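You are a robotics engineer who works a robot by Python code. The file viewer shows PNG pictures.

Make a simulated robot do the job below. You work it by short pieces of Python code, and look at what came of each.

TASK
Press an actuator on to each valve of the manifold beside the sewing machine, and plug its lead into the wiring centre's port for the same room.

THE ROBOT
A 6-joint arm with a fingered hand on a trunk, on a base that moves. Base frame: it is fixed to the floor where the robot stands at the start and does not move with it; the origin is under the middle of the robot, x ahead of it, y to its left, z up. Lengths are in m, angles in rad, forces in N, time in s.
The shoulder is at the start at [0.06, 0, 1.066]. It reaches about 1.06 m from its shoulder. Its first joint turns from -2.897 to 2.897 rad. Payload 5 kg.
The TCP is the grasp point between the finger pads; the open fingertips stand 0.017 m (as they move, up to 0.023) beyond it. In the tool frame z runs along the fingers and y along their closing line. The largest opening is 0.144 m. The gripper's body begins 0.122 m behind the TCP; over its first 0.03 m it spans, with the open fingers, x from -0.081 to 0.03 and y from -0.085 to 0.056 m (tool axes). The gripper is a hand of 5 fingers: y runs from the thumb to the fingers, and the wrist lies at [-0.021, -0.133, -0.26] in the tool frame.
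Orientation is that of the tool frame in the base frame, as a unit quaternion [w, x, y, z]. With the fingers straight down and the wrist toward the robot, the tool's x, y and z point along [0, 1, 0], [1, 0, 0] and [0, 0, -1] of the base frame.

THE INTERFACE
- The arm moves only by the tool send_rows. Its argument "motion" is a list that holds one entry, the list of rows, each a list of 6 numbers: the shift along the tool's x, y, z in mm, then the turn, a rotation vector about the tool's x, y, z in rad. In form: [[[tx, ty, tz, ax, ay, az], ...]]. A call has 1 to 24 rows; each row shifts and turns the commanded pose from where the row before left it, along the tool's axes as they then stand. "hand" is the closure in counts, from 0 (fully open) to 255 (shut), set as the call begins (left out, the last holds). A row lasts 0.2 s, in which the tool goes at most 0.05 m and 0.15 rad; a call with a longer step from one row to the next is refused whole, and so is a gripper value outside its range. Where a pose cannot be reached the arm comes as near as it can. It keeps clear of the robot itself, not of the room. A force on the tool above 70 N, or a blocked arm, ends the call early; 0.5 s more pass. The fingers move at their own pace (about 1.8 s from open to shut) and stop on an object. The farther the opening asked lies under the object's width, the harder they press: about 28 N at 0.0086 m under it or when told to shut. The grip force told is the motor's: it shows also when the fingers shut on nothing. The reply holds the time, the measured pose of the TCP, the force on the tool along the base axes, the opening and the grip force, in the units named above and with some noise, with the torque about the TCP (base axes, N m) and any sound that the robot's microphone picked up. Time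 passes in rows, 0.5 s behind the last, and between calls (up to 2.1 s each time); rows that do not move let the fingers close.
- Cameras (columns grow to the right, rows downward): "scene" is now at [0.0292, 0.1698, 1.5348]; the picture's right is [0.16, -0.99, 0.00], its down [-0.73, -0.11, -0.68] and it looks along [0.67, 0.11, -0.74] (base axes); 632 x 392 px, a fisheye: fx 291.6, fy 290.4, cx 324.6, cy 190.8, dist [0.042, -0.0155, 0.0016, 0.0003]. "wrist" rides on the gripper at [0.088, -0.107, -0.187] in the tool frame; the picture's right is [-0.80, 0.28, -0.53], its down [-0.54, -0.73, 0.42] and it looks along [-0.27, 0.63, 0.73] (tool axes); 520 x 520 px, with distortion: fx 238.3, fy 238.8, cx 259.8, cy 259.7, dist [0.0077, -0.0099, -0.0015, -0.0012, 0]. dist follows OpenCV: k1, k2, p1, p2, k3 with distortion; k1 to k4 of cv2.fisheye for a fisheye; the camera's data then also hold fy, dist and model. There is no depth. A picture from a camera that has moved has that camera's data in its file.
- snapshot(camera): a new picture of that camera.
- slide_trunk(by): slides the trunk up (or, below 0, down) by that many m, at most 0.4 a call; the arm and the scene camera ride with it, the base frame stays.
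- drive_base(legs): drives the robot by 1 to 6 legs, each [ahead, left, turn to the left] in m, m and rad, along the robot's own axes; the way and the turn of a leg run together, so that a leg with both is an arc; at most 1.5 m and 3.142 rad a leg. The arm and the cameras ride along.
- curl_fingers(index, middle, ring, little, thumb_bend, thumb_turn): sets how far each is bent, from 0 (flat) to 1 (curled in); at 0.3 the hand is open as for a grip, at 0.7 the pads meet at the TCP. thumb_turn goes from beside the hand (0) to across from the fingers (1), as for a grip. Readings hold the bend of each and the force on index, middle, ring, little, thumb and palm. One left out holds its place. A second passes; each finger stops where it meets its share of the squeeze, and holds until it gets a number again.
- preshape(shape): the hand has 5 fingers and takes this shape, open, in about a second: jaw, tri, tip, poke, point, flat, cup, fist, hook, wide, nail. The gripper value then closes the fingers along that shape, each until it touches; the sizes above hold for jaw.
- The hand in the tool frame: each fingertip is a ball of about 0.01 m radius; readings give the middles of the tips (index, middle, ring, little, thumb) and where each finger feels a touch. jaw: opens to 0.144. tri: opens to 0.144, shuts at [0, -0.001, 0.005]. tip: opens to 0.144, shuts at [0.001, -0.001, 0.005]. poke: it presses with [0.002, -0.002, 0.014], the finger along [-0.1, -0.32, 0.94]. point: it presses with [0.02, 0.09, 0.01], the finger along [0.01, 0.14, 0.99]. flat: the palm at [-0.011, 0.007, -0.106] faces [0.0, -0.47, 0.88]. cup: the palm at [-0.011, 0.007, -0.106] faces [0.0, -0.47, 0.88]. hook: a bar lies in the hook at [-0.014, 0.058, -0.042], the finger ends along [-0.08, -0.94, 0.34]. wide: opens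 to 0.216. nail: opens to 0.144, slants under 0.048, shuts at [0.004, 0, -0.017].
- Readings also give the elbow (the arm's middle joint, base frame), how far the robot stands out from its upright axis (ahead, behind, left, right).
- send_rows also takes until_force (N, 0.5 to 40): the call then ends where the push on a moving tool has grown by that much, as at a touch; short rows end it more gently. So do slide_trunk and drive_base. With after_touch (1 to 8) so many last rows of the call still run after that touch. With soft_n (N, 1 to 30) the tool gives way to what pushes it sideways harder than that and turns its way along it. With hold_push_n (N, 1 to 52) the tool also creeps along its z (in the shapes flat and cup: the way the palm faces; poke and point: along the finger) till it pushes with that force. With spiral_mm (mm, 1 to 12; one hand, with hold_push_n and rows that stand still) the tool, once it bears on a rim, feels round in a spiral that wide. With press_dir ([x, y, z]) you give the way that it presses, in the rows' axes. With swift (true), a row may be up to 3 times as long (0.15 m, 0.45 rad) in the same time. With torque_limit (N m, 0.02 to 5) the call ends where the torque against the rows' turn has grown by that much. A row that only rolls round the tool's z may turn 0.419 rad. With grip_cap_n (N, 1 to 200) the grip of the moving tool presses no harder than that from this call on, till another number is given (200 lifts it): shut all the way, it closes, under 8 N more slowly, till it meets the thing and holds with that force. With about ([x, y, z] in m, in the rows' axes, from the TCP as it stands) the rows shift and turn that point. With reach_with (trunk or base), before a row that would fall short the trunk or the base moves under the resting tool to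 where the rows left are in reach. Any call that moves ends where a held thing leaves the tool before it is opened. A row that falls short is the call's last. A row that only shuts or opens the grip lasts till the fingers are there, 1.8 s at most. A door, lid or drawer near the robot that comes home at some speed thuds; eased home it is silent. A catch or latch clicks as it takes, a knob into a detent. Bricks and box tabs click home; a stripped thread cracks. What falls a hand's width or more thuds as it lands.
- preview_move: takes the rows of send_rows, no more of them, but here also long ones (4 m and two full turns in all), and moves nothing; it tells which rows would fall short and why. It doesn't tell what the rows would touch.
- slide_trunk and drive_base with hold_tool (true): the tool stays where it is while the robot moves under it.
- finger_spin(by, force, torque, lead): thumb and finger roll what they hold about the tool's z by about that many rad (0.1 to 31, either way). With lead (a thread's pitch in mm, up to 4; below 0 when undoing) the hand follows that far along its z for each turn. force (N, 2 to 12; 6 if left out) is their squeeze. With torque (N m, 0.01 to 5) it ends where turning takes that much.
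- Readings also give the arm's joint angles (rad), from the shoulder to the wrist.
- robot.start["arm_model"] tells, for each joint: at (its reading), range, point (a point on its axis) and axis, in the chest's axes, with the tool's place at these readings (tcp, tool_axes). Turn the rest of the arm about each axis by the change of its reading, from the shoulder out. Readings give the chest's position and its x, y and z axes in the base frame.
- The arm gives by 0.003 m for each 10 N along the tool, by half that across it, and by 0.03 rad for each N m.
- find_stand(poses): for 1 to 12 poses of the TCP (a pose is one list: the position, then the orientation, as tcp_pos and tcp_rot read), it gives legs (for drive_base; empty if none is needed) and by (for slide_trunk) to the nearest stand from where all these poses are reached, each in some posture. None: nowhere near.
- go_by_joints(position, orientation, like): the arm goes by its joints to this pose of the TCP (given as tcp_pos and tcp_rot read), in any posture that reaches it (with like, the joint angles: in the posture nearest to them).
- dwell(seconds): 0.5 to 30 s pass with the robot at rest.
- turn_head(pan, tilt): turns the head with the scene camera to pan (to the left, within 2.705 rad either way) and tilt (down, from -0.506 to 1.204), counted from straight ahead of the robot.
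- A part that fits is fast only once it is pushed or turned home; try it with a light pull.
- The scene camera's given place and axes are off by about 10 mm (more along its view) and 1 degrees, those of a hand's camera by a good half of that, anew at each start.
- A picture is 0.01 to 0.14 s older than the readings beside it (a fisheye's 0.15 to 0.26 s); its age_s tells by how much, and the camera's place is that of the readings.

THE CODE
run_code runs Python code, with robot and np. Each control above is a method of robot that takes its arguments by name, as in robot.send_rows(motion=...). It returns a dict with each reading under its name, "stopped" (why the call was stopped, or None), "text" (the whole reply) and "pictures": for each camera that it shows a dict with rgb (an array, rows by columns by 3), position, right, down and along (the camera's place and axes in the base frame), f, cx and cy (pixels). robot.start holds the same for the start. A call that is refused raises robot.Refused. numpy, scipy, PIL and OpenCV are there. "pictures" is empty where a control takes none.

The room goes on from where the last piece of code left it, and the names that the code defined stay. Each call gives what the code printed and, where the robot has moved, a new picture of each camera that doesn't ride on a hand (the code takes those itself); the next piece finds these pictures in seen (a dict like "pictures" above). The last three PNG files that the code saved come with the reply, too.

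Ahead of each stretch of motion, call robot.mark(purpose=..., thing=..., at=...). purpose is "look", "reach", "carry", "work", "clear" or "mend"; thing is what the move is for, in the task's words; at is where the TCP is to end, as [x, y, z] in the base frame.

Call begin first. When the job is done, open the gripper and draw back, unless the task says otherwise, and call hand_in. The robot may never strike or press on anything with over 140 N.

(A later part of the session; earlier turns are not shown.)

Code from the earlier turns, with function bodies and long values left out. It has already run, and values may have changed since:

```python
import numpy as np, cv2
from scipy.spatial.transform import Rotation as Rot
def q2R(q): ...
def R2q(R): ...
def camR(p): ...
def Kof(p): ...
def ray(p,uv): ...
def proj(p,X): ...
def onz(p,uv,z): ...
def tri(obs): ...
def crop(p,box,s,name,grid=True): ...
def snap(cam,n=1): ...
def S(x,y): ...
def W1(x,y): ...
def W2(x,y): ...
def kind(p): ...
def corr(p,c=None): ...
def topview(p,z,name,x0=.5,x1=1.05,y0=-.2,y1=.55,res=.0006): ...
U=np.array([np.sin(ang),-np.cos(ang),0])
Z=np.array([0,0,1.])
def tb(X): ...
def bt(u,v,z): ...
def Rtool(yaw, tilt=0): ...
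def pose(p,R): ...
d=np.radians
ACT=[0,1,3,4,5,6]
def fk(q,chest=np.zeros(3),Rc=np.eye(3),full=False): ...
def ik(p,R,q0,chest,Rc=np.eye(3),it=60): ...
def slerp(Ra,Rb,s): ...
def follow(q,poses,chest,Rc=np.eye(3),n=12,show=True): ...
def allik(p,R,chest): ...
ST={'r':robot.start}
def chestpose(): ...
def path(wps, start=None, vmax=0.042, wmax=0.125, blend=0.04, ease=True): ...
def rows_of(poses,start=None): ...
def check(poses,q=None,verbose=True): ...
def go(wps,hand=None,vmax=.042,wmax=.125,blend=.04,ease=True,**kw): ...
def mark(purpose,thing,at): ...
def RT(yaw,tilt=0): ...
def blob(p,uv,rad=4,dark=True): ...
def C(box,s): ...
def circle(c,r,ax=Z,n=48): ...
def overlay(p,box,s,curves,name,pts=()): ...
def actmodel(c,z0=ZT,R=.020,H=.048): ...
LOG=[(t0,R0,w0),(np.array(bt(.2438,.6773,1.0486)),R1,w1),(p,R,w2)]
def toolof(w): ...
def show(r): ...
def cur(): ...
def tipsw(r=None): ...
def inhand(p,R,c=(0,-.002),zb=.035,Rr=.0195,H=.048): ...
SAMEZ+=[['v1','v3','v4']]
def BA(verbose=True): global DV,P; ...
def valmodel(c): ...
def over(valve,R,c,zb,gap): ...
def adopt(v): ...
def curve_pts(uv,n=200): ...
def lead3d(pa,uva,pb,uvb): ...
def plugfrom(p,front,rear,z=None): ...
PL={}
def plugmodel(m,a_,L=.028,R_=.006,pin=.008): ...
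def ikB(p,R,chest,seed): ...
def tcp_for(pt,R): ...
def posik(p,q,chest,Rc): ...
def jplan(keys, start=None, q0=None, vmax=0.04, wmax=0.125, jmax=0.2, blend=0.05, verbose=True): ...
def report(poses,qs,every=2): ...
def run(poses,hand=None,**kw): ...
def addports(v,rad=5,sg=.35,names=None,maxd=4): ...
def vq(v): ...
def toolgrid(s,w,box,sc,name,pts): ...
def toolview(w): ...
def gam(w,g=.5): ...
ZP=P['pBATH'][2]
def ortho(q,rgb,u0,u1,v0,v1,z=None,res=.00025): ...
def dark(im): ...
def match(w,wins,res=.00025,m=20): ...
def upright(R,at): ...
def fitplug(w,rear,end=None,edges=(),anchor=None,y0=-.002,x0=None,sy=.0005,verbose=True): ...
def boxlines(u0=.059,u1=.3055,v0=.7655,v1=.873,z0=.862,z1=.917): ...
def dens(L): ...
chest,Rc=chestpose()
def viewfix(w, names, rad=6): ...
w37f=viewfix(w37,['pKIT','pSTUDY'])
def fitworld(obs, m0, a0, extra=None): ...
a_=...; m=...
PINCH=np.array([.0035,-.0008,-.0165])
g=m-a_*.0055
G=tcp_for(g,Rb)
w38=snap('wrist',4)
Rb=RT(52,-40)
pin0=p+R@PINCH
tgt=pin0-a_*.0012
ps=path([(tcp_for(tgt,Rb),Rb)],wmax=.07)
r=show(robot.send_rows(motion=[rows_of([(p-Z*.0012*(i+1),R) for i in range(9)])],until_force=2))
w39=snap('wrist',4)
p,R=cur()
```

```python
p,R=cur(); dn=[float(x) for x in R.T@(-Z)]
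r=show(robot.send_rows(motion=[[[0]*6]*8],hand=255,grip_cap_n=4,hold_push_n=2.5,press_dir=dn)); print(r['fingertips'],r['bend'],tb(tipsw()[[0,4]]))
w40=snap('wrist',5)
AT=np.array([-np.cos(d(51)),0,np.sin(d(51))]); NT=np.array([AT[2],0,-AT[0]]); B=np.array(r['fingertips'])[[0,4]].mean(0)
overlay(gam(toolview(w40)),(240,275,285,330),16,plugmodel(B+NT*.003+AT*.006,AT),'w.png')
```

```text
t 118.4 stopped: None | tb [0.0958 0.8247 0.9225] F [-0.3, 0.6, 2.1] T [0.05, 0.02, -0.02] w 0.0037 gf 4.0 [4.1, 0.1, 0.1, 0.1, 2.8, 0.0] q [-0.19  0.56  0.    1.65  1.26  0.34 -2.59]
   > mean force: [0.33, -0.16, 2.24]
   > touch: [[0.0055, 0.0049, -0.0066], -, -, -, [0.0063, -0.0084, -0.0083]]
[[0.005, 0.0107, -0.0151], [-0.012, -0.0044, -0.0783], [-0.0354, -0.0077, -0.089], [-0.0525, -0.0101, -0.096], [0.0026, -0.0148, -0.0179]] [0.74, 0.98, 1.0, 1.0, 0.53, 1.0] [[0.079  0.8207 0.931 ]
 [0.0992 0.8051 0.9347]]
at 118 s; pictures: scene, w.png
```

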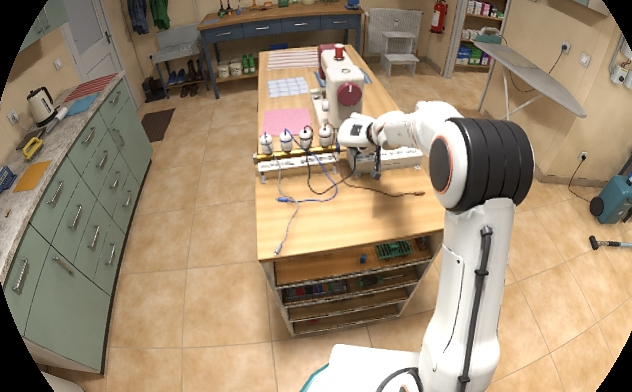

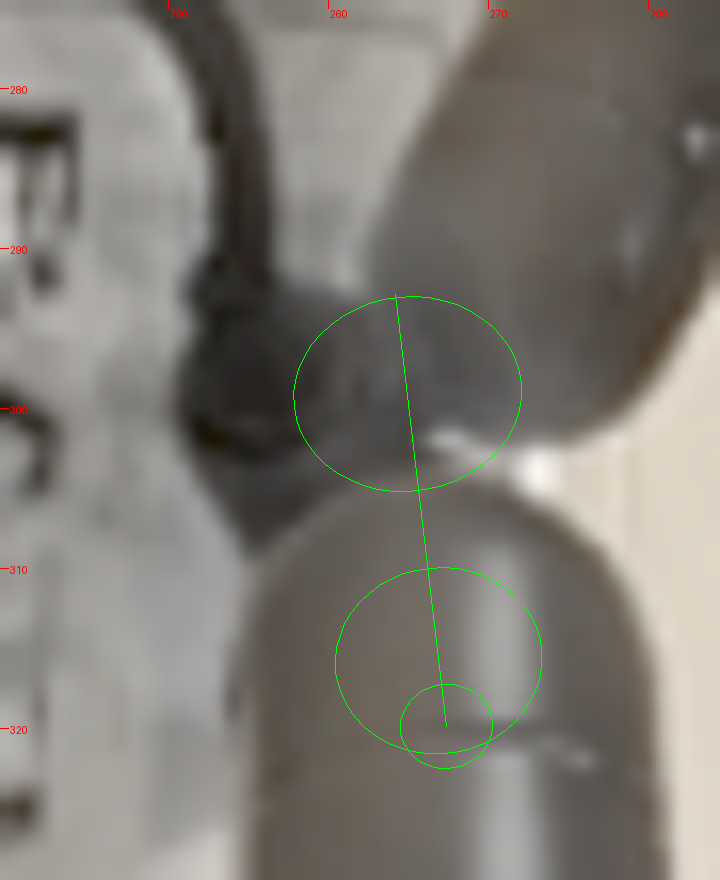

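```python
e=C((240,275),16)
MT,AT=fitplug(w40,e(275,375),e(228,275),[e(176,400),e(215,490),e(250,550)],np.array([.0059,-.0018,-.0074]),y0=-.0018,sy=.0003)
overlay(gam(toolview(w40)),(240,275,285,330),16,plugmodel(MT,AT),'w.png')
p,R=cur(); print('world',tb(p+R@MT),tb(R@AT)); NT=np.array([AT[2],0,-AT[0]]); print('ball along',(B-MT)@AT,'d',(MT-B)@NT)
def RE(th,rho,yaw=0): return Rot.from_rotvec(U*d(rho)).as_matrix()@RT(yaw,th)
th0=np.degrees(np.arctan2(AT[2],-AT[0])); Re=RE(-th0,28)
VE=.7645; tgt=bt(.175,VE-.001,ZP+.006)
T=tgt+Z*.008-Re@MT
poses,qs=jplan([(p+bt(.012,-.003,.025),None),(T+Z*.02,None),(T,Re,[-1,.6,.3])],vmax=.02,wmax=.11,blend=.02); report(poses,qs,3)
check(path([(T,RE(-53,28))],start=poses[-1]),qs[-1])
# the box's front edge, from the low view
overlay(w37f,(140,240,260,420),6,dens(boxlines(v0=VE)),'w2.png')
```

```text
m [ 0.005  -0.0018 -0.0069] theta 37.8 ay -0.007 res [ 0.8 -0.6  0.4 -0.1 -1.4  0.2 -0.1 -0.  -0.1 -0.   0.1 -0.2] pin [-0.0124 -0.0019  0.0066]
world [0.0921 0.8172 0.9246] [0.619  0.7848 0.0301]
ball along -0.004941337022951957 d 0.00837590608287976
  key 2 [-0.3   0.5   1.97 -2.62  0.86  1.87] e0.0000
  rows 24 limits ok qmin [-0.37  0.5   1.42 -2.62  0.34 -2.58] qmax [-0.18  0.58  1.97  1.25  0.86  1.87]
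    0 [0.097 0.824 0.925] x [-0.49 -0.61 -0.62] z [ 0.39  0.49 -0.78] minz 0.913 maxv 0.883 [ 1.18  0.35 -2.5 ]
    3 [0.104 0.822 0.94 ] x [-0.57 -0.62 -0.54] z [ 0.38  0.39 -0.84] minz 0.928 maxv 0.886 [ 0.7   0.41 -1.94]
    6 [0.117 0.815 0.948] x [-0.66 -0.58 -0.48] z [ 0.43  0.24 -0.87] minz 0.935 maxv 0.886 [ 0.18  0.48 -1.35]
    9 [0.132 0.804 0.948] x [-0.74 -0.46 -0.49] z [ 0.51  0.09 -0.86] minz 0.929 maxv 0.884 [-0.34  0.55 -0.75]
    12 [0.147 0.792 0.949] x [-0.77 -0.27 -0.58] z [ 0.6  0.  -0.8] minz 0.931 maxv 0.879 [-0.86  0.62 -0.16]
    15 [0.163 0.781 0.949] x [-0.74 -0.05 -0.67] z [ 0.67  0.01 -0.74] minz 0.938 maxv 0.871 [-1.38  0.69  0.44]
    18 [0.178 0.77  0.949] x [-0.7   0.15 -0.69] z [ 0.71  0.11 -0.7 ] minz 0.929 maxv 0.859 [-1.9   0.76  1.03]
    21 [0.183 0.766 0.937] x [-0.75  0.27 -0.61] z [ 0.67  0.29 -0.69] minz 0.898 maxv 0.850 [-2.42  0.83  1.63]
    23 [0.183 0.766 0.93 ] x [-0.79  0.29 -0.54] z [ 0.61  0.37 -0.7 ] minz 0.884 maxv 0.848 [-2.62  0.86  1.87]
rows 4 ik err 0.0000 jump 0.12 [-0.41  0.62  0.    1.89 -2.52  1.18  1.53]
at 118 s; pictures: w.png, w2.png
```

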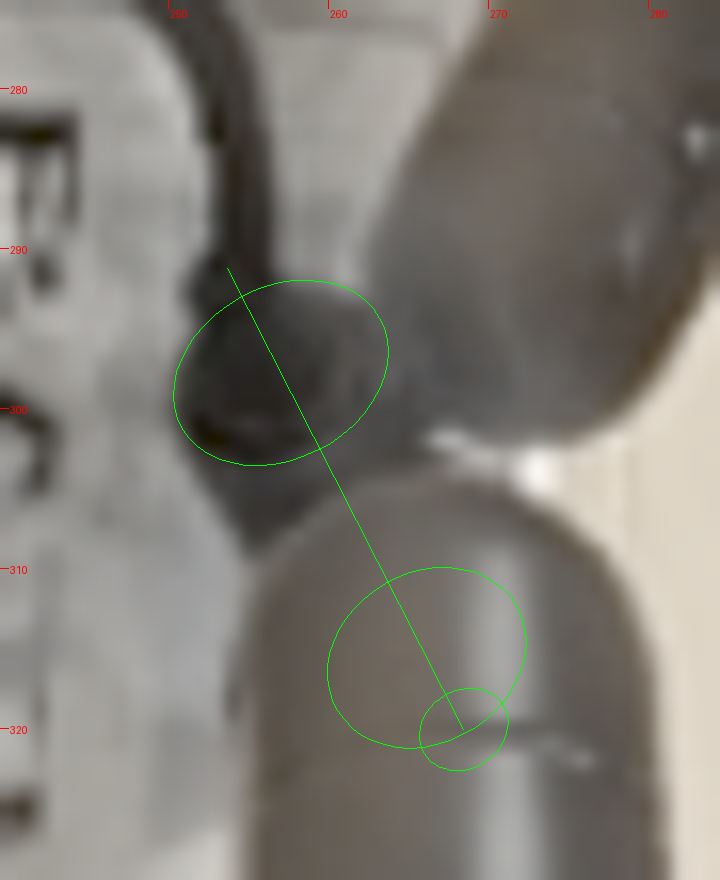

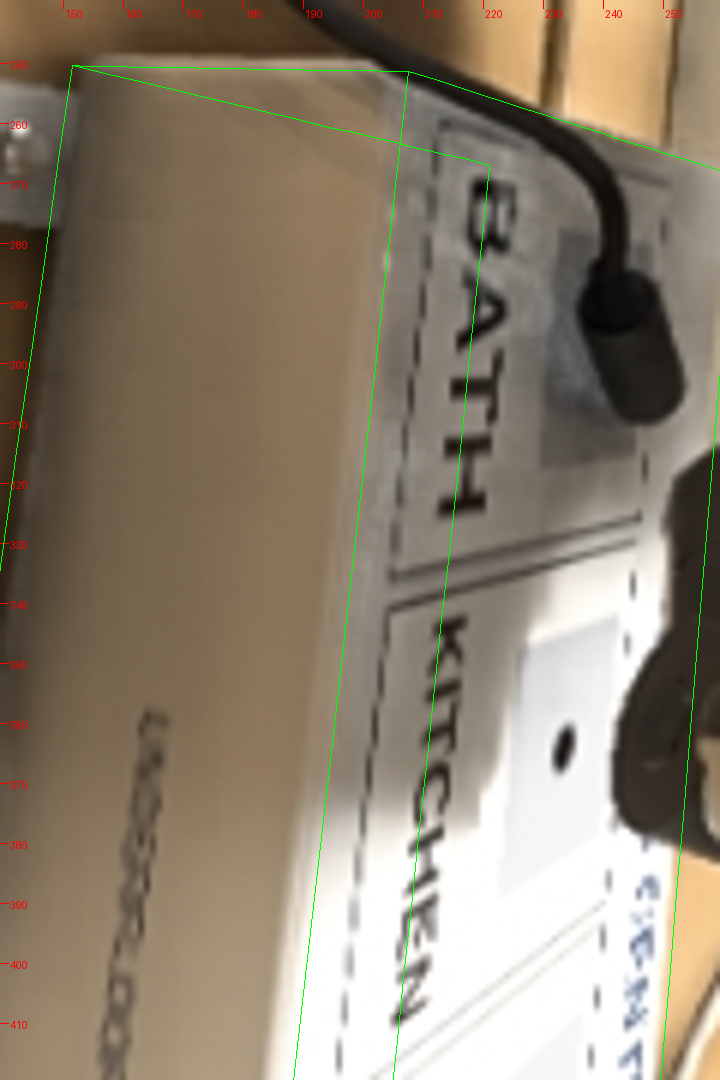

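```python
tgt=bt(.175,.7637,ZP+.0052); T=tgt+Z*.008-Re@MT
mark('mend','plug of the black lead',T-Z*.008)
poses,qs=jplan([(p+bt(.008,-.002,.028),None),(T+Z*.022,None),(T,Re,[-2.6,.86,1.87])],vmax=.025,wmax=.12,jmax=.24,blend=.02)
r=run(poses); print(r['fingertips'])
w41=snap('wrist',5); s41=snap('scene',5); p,R=cur()
overlay(w41,(0,0,520,520),2,plugmodel(p+R@MT,R@AT)+dens(boxlines()),'w2.png',[P[n] for n in SAMEZ[0]])
overlay(gam(w41,.7),(225,255,305,345),10,plugmodel(p+R@MT,R@AT)+dens(boxlines()),'w.png'); crop(s41,(250,110,440,230),6.5,'a.png')
```

```text
key 2 [-0.3   0.5   1.97 -2.62  0.86  1.87] e0.0001
  rows 21 limits ok qmin [-0.37  0.5   1.42 -2.62  0.34 -2.58] qmax [-0.18  0.58  1.97  1.25  0.86  1.87]
t 120.9 stopped: stopped in row 11: the held thing left the tool; the commanded pose is now the measured one | tb [0.1279 0.8035 0.9489] F [-0.4, 0.0, 0.8] T [-0.02, -0.02, 0.0] w 0.0 gf 4.1 [0.0, 0.0, 0.0, 0.1, 0.1, 0.0] q [-0.26  0.57  0.    1.43 -0.34  0.54 -0.74]
   > stopped in row 11: the held thing left the tool; the commanded pose is now the measured one
   err mm [16.4 64.6 19.9] rad [-0.241  0.621  0.468]
[[0.0054, 0.0075, -0.0162], [-0.012, -0.0044, -0.0783], [-0.0354, -0.0081, -0.0869], [-0.0525, -0.0101, -0.096], [0.0033, -0.0111, -0.019]]
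at 121 s; pictures: scene, w2.png, w.png, a.png
```

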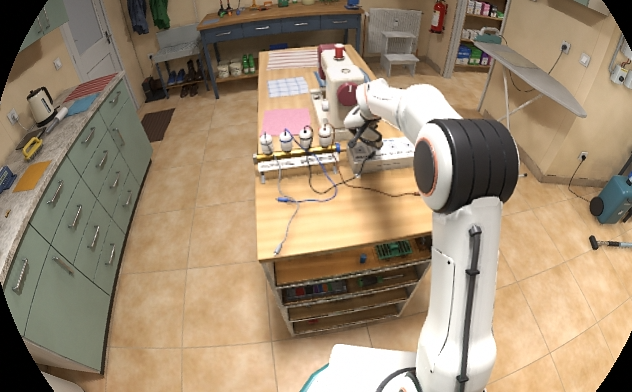

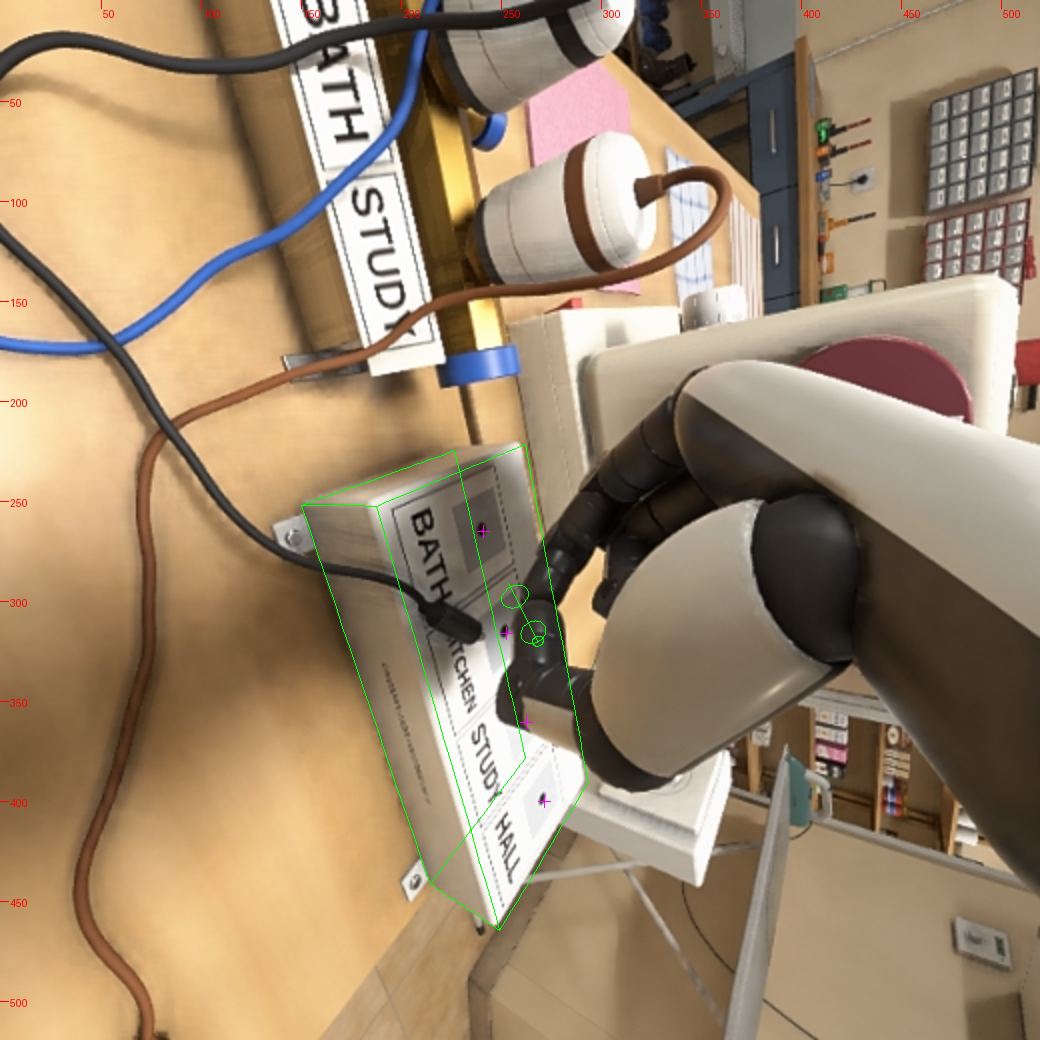

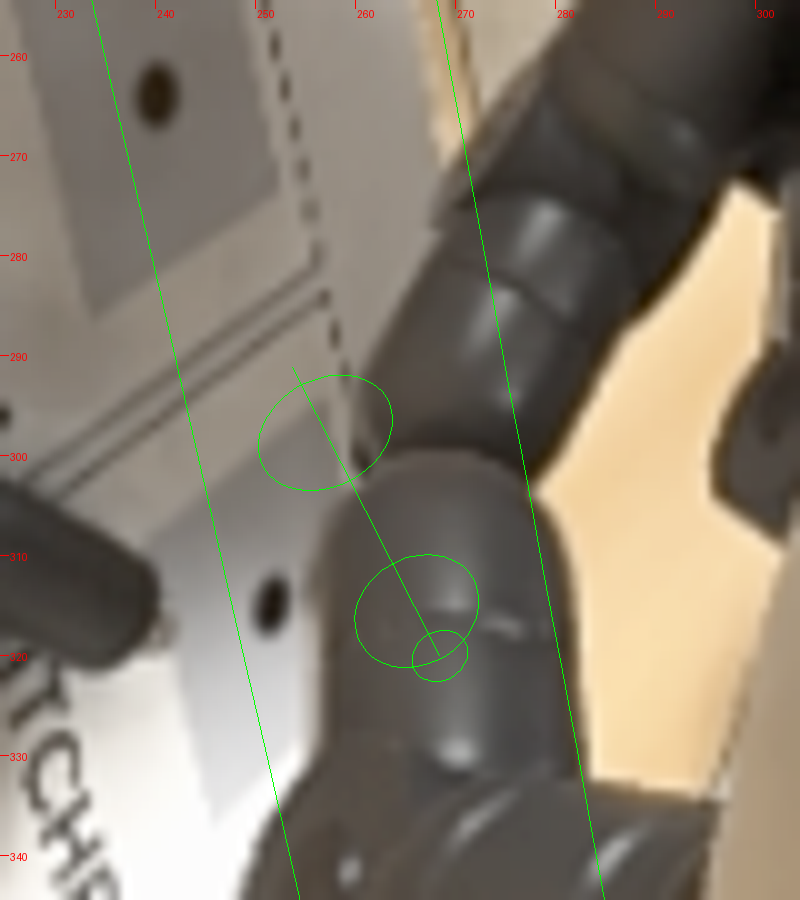

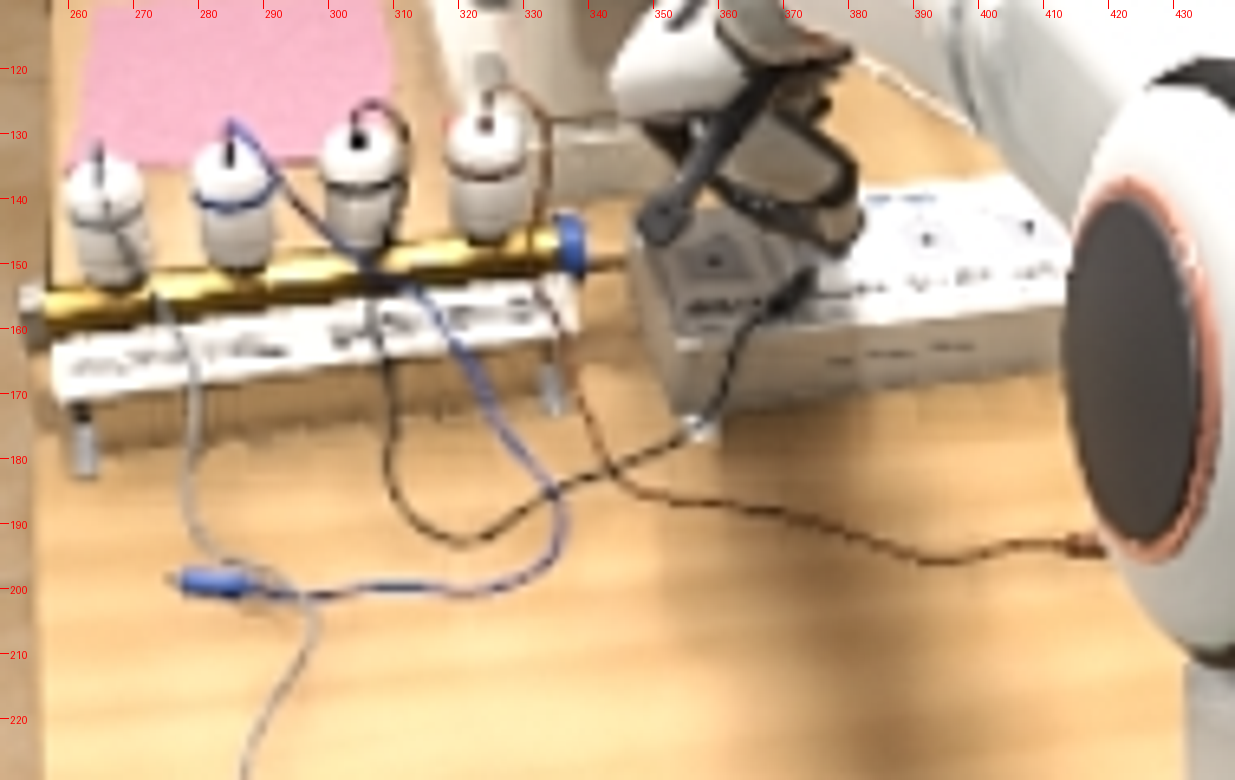

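```python
w41=snap('wrist',6); w41f=viewfix(w41,['pBATH','pKIT','pHALL'],5); s41=snap('scene',10)
crop(gam(w41,.6),(190,280,250,330),16,'w.png'); crop(s41,(355,140,385,170),28,'a.png')
```

```text
view shift mm [ 1.4 -0.5  0.6] [ 2.  -0.5 -3.7  1.5  1.9 -0.5  0.  -1.4  0.6]
at 121 s; pictures: w.png, a.png
```

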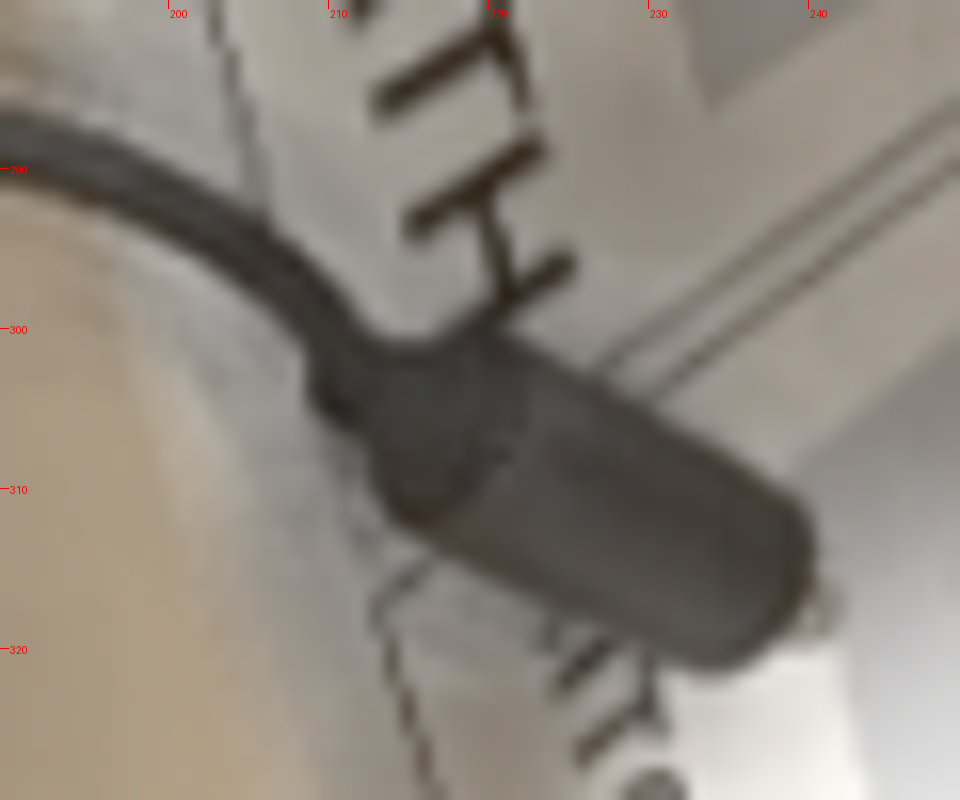

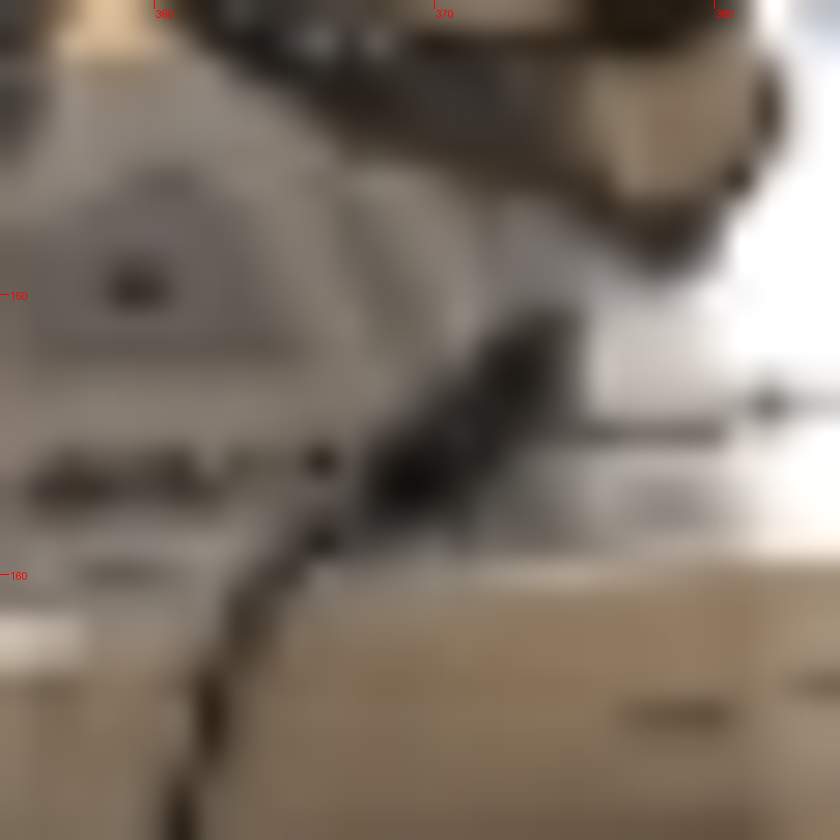

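```python
w41f=viewfix(w41,['pBATH','pHALL'],5)
e=C((190,280),16)
obs=[(w41f,'rear',e(448,428)),(w41f,'front',e(738,578)),(w41f,'edge',e(620,390)),(w41f,'edge',e(520,585)),(w41f,'end',e(345,372))]
m,a_=fitworld(obs,bt(.125,.79,.923),bt(.7,.7,0),extra=lambda m,at:[(m[2]-.014*abs(at[2])-(ZP+.006))/.0004,at[2]/.15])
overlay(gam(w41f,.6),(190,280,250,330),16,plugmodel(m,a_),'w.png'); overlay(s41,(355,140,385,170),28,plugmodel(m,a_),'a.png',[P['pBATH']])
hd=np.degrees(np.arctan2(tb(a_)[1],tb(a_)[0]))
for th in(0,40,48,53):
    R_=RT(hd,-th); print(th,[s[ACT].round(2).tolist() for s in allik(tcp_for(m,R_),R_,chest)])
```

```text
view shift mm [ 1.3 -0.   1.1] [ 0.1  0.2  0.3  0.2  0.4 -1.2  1.1]
mid [0.1239 0.7852 0.9232] dir [ 0.7462  0.6656 -0.0121] heading 41.7 pitch -0.7 tip [0.1403 0.7998 0.9229] [-0.1 -0.4  0.2 -0.2  0.4 -0.1  0.2  0.1  0.  -0.1]
0 [[-0.03, 0.81, 1.14, -2.15, -1.12, 2.06], [-0.03, 0.81, 1.14, 0.39, 1.12, -1.69]]
40 [[-0.18, 0.5, 1.77, -1.35, -0.17, 0.37], [-0.18, 0.5, 1.77, 1.7, 0.17, -2.85]]
48 [[-0.21, 0.49, 1.85, -0.28, -0.24, -0.72], [-0.21, 0.49, 1.85, 2.75, 0.24, 2.29]]
53 [[-0.23, 0.49, 1.89, 0.01, -0.36, -0.99]]
at 121 s; pictures: w.png, a.png
```

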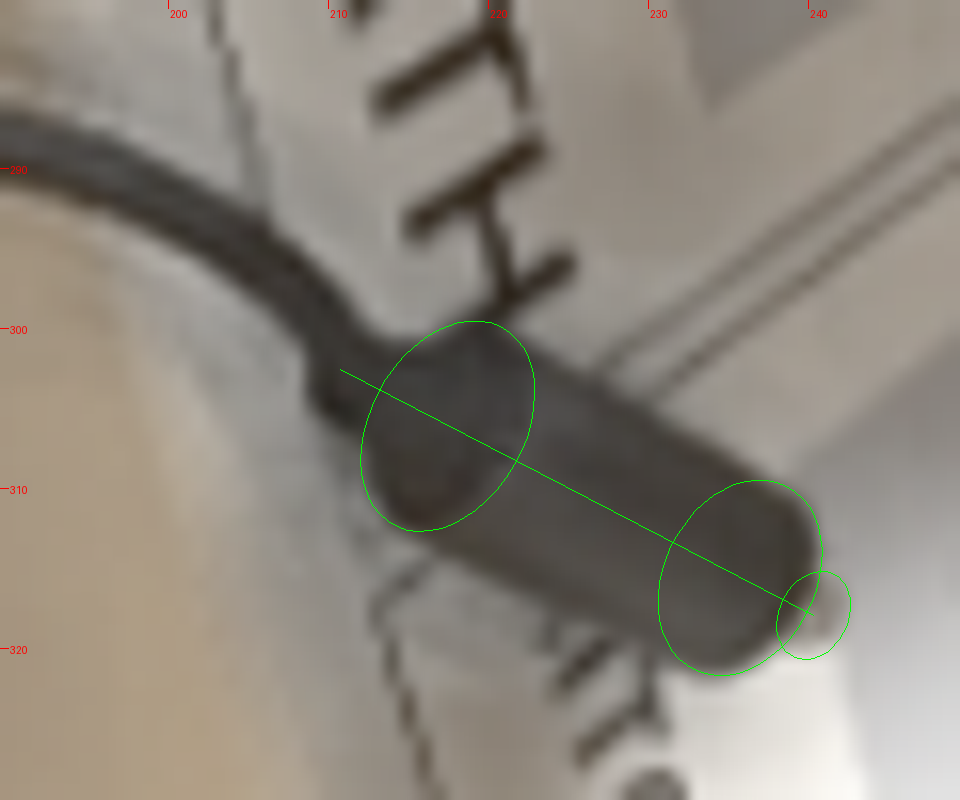

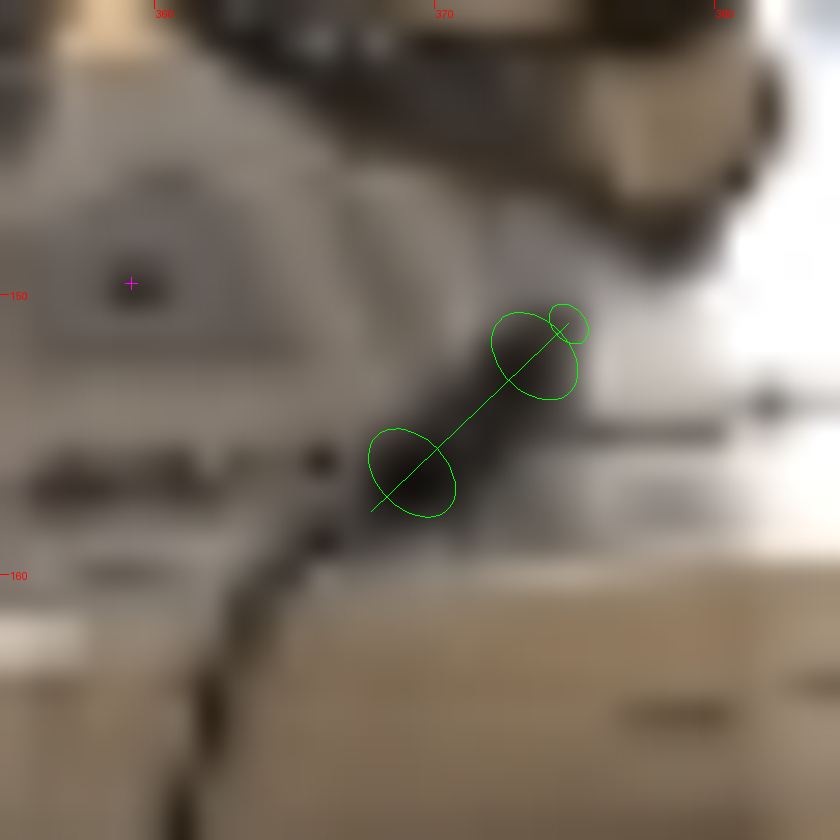

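```python
PL['black']=(m,a_); ST['w']=w41f
Rb=RT(42,0); g=m-a_*.004; g[2]=ZP+.0105; G=tcp_for(g,Rb)
mark('mend','plug of the black lead',G)
p,R=cur()
poses,qs=jplan([(G+Z*.04,None),(G+Z*.018,Rb,[.4,1.1,-1.7])],vmax=.02,wmax=.12,blend=.015); report(poses,qs,3)
r=run(poses,hand=214)
w42=snap('wrist',5); p,R=cur()
overlay(w42,(0,0,520,520),2,plugmodel(m,a_),'w2.png',[P[n] for n in SAMEZ[0]])
overlay(gam(w42,.7),(205,265,295,355),10,plugmodel(m,a_),'w.png',list(tipsw()[[0,4]])); print(tb(p+R@PINCH-g))
```

```text
key 1 [-0.03  0.78  1.14  0.36  1.16 -1.68] e0.0000
  rows 7 limits ok qmin [-0.26  0.57  1.14 -0.34  0.54 -1.68] qmax [-0.03  0.78  1.44  0.36  1.16 -0.75]
    0 [0.128 0.8   0.95 ] x [-0.75 -0.47 -0.46] z [ 0.49  0.08 -0.87] minz 0.930 maxv 0.879 [-0.28  0.59 -0.83]
    3 [0.123 0.785 0.944] x [-0.78 -0.59 -0.18] z [ 0.24 -0.01 -0.97] minz 0.925 maxv 0.858 [ 0.11  0.94 -1.35]
    6 [0.123 0.785 0.929] x [-0.74 -0.67  0.  ] z [ 0.  0. -1.] minz 0.914 maxv 0.855 [ 0.36  1.16 -1.68]
t 122.8 stopped: None | tb [0.1234 0.7851 0.932 ] F [0.2, -0.7, 0.2] T [0.01, -0.03, 0.0] w 0.0235 gf 0.1 [0.0, 0.0, 0.0, 0.0, 0.0, 0.1] q [-0.03  0.78  0.    1.14  0.37  1.15 -1.67]
   err mm [-0.2 -0.5  3. ] rad [ 0.003 -0.    -0.004]
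[ 0.0004 -0.0003  0.021 ]
at 123 s; pictures: scene, w2.png, w.png
```

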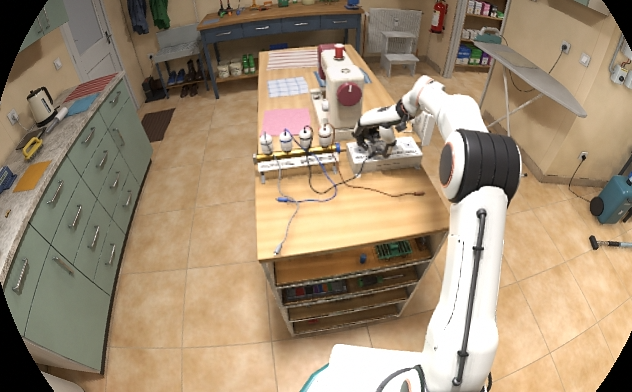

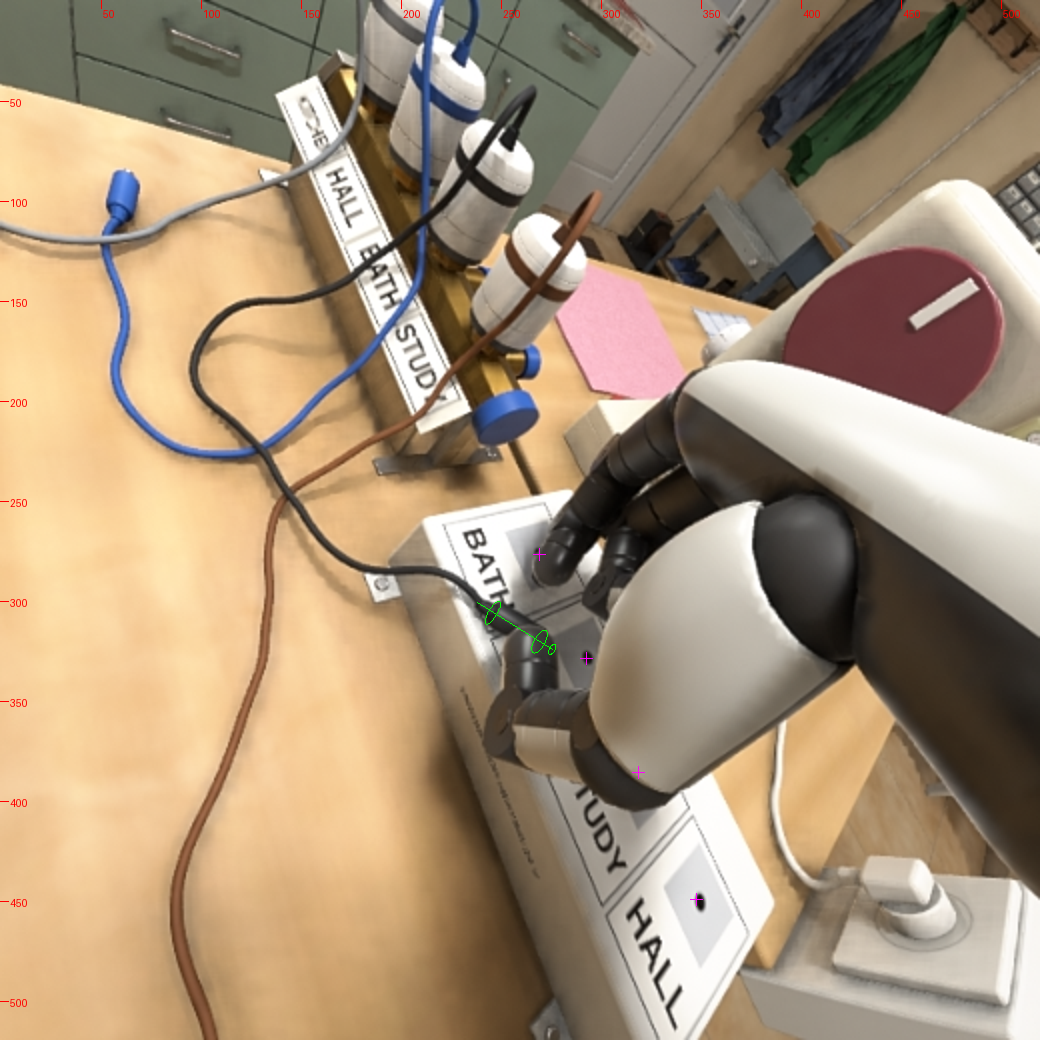

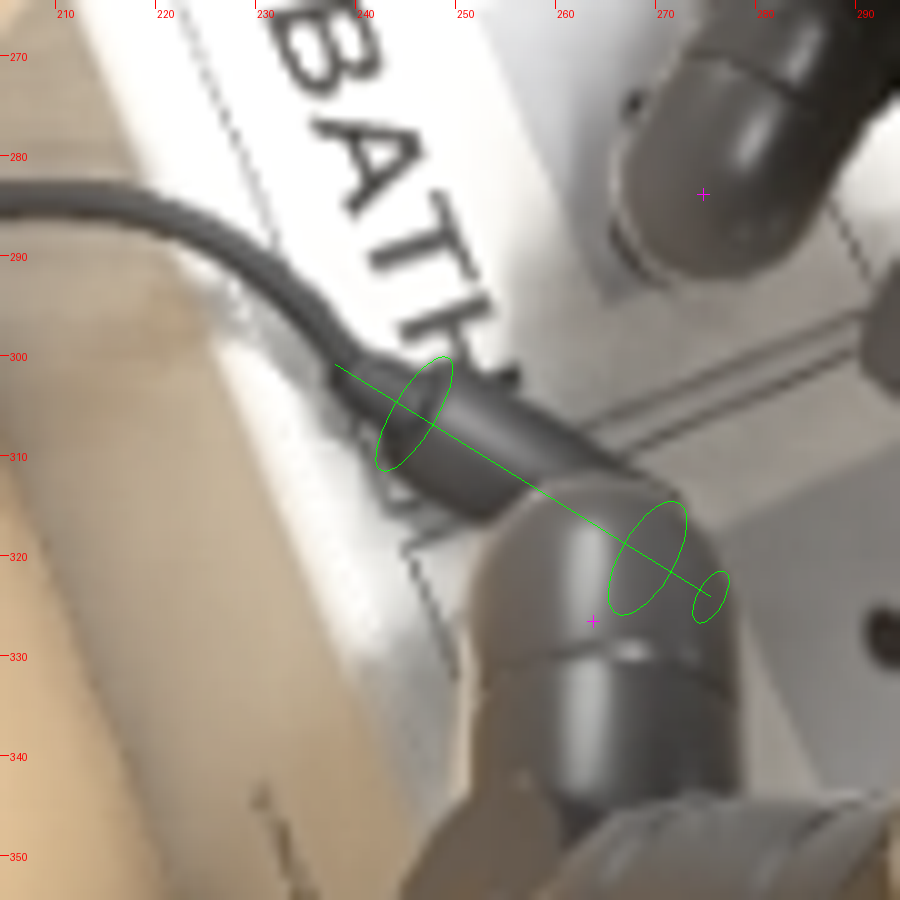

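```python
p,R=cur(); p1=p+bt(-.0002,.0003,-.005)
ps=[(p1-Z*.004*i,R) for i in range(4)]; ps+=[(ps[-1][0]-Z*.0015*(i+1),R) for i in range(8)]
r=show(robot.send_rows(motion=[rows_of(ps)],until_force=2.5)); print(r['fingertips'],tb(tipsw()[[0,4]]))
r=show(robot.send_rows(motion=[[[0]*6]*7],hand=255,grip_cap_n=4,hold_push_n=2.5)); print(r['fingertips'],tb(tipsw()[[0,4]]))
w43=snap('wrist',5); p,R=cur(); MT=R.T@(m-p); AT=R.T@a_; print(MT,AT)
overlay(gam(toolview(w43)),(240,275,295,335),14,plugmodel(MT,AT),'w.png',np.array(r['fingertips'])[[0,4]])
```

```text
t 124.8 stopped: stopped in row 7: the force on the tool changed by as much as was asked; the commanded pose now lies on the row's line, as far along as the tool got | tb [0.1219 0.7855 0.9101] F [0.6, 0.7, 0.9] T [0.0, 0.01, -0.02] w 0.0233 gf 0.1 [1.0, 0.0, 0.0, 0.0, 0.1, 0.0] q [-0.03  0.79  0.    1.16  0.39  1.12 -1.69]
   > touch: [[0.0077, 0.0156, -0.0052], -, -, -, -]
   > stopped in row 7: the force on the tool changed by as much as was asked; the commanded pose now lies on the row's line, as far along as the tool got
[[0.0037, 0.0218, -0.0156], [-0.0119, -0.0058, -0.0674], [-0.0356, -0.0097, -0.0793], [-0.0522, -0.0114, -0.0883], [0.0031, -0.0229, -0.0179]] [[0.1047 0.7993 0.9257]
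 [0.1349 0.7663 0.928 ]]
t 127.7 stopped: None | tb [0.1228 0.7845 0.9092] F [-0.2, -0.8, 2.2] T [0.0, -0.01, -0.04] w 0.007 gf 3.4 [4.5, 0.1, 0.0, 0.0, 4.2, 0.1] q [-0.03  0.79  0.    1.16  0.4   1.11 -1.69]
   > mean force: [-0.13, -0.43, 2.36]
   > touch: [[0.0064, 0.0046, -0.0133], -, -, -, [0.0039, -0.008, -0.015]]
[[0.0052, 0.0121, -0.0163], [-0.0122, -0.004, -0.0784], [-0.0362, -0.0073, -0.0895], [-0.0518, -0.0087, -0.0971], [0.0037, -0.0175, -0.0183]] [[0.1109 0.79   0.9256]
 [0.1318 0.769  0.9275]]
[-0.00123485 -0.00019395 -0.01394873] [-9.99961007e-01 -5.84108794e-05  8.83072697e-03]
at 128 s; pictures: scene, w.png
```

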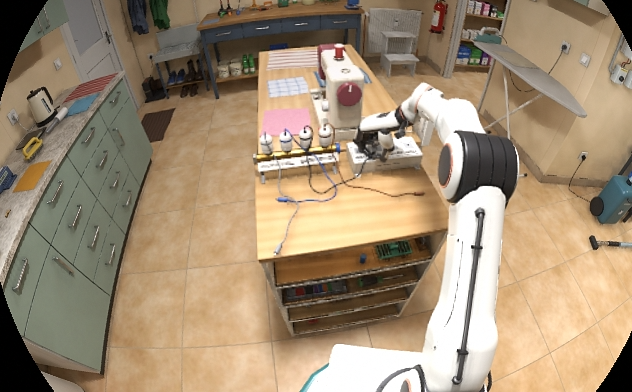

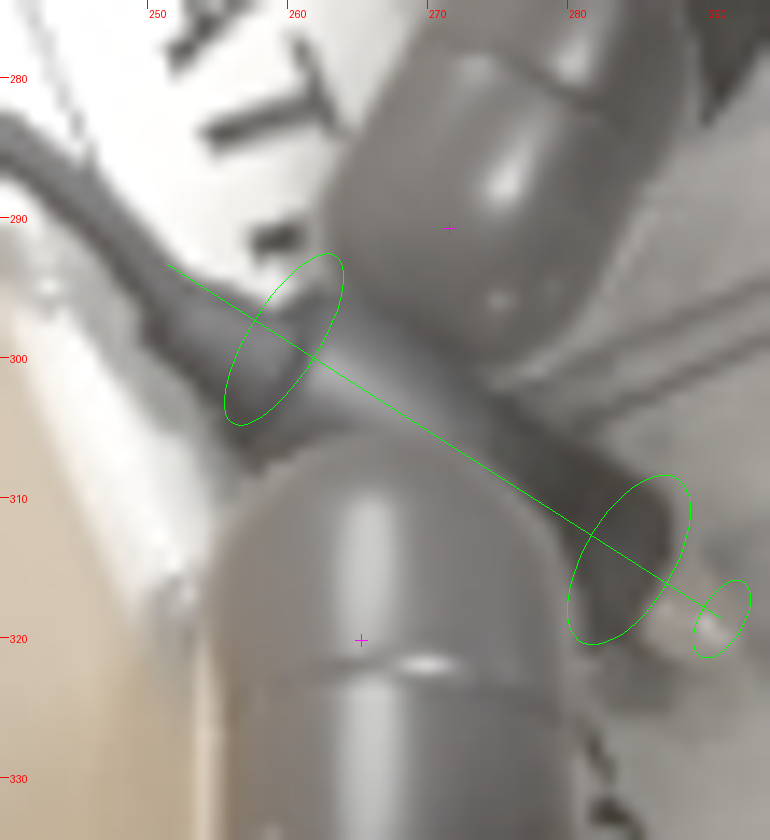

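```python
import inspect
print(ST['r']['text'])
w=snap('wrist',4); crop(w,(0,0,520,520),2,'a.png')
s=snap('scene',4); crop(s,(0,0,632,392),2,'b.png')
```

```text
t: 127.7
tcp_pos: [0.7802, 0.1503, 0.9083]
tcp_rot: [-0.001, 0.247, 0.969, 0.003]
wrist_force: [-0.2, -0.8, 2.2]
mean force: [-0.13, -0.43, 2.36]
torque: [0.0, -0.01, -0.04]
width: 0.007
finger_force: 3.4
shape: nail
bend: [0.74, 0.98, 1.0, 1.0, 0.52, 1.0]
finger forces: [4.5, 0.1, 0.0, 0.0, 4.2, 0.1]
fingertips: [[0.0052, 0.0121, -0.0163], [-0.0122, -0.004, -0.0784], [-0.0362, -0.0073, -0.0895], [-0.0518, -0.0087, -0.0971], [0.0037, -0.0175, -0.0183]]
touch: [[0.0064, 0.0046, -0.0133], -, -, -, [0.0039, -0.008, -0.015]]
joint angles: [-0.031, 0.791, 0.0, 1.164, 0.396, 1.114, -1.689]
elbow: [0.3381, 0.0071, 1.2862]
joints allow a turn about the tool's z of: [0.698, -0.524]
trunk travel left (down, up): [-0.475, 0.115]
robot x, y, heading: [0.0029, 0.0012, -0.002]
stands out: [0.874, 0.319, 0.319, 0.319]
chest position: [0.0021, 0.0003, 1.0655]
chest axes: [[1.0, 0.0, -0.0016], [0.0, 1.0, -0.0005], [0.0016, 0.0005, 1.0]]
head pan, tilt: [0.155, 0.826]
at 128 s; pictures: a.png, b.png
```

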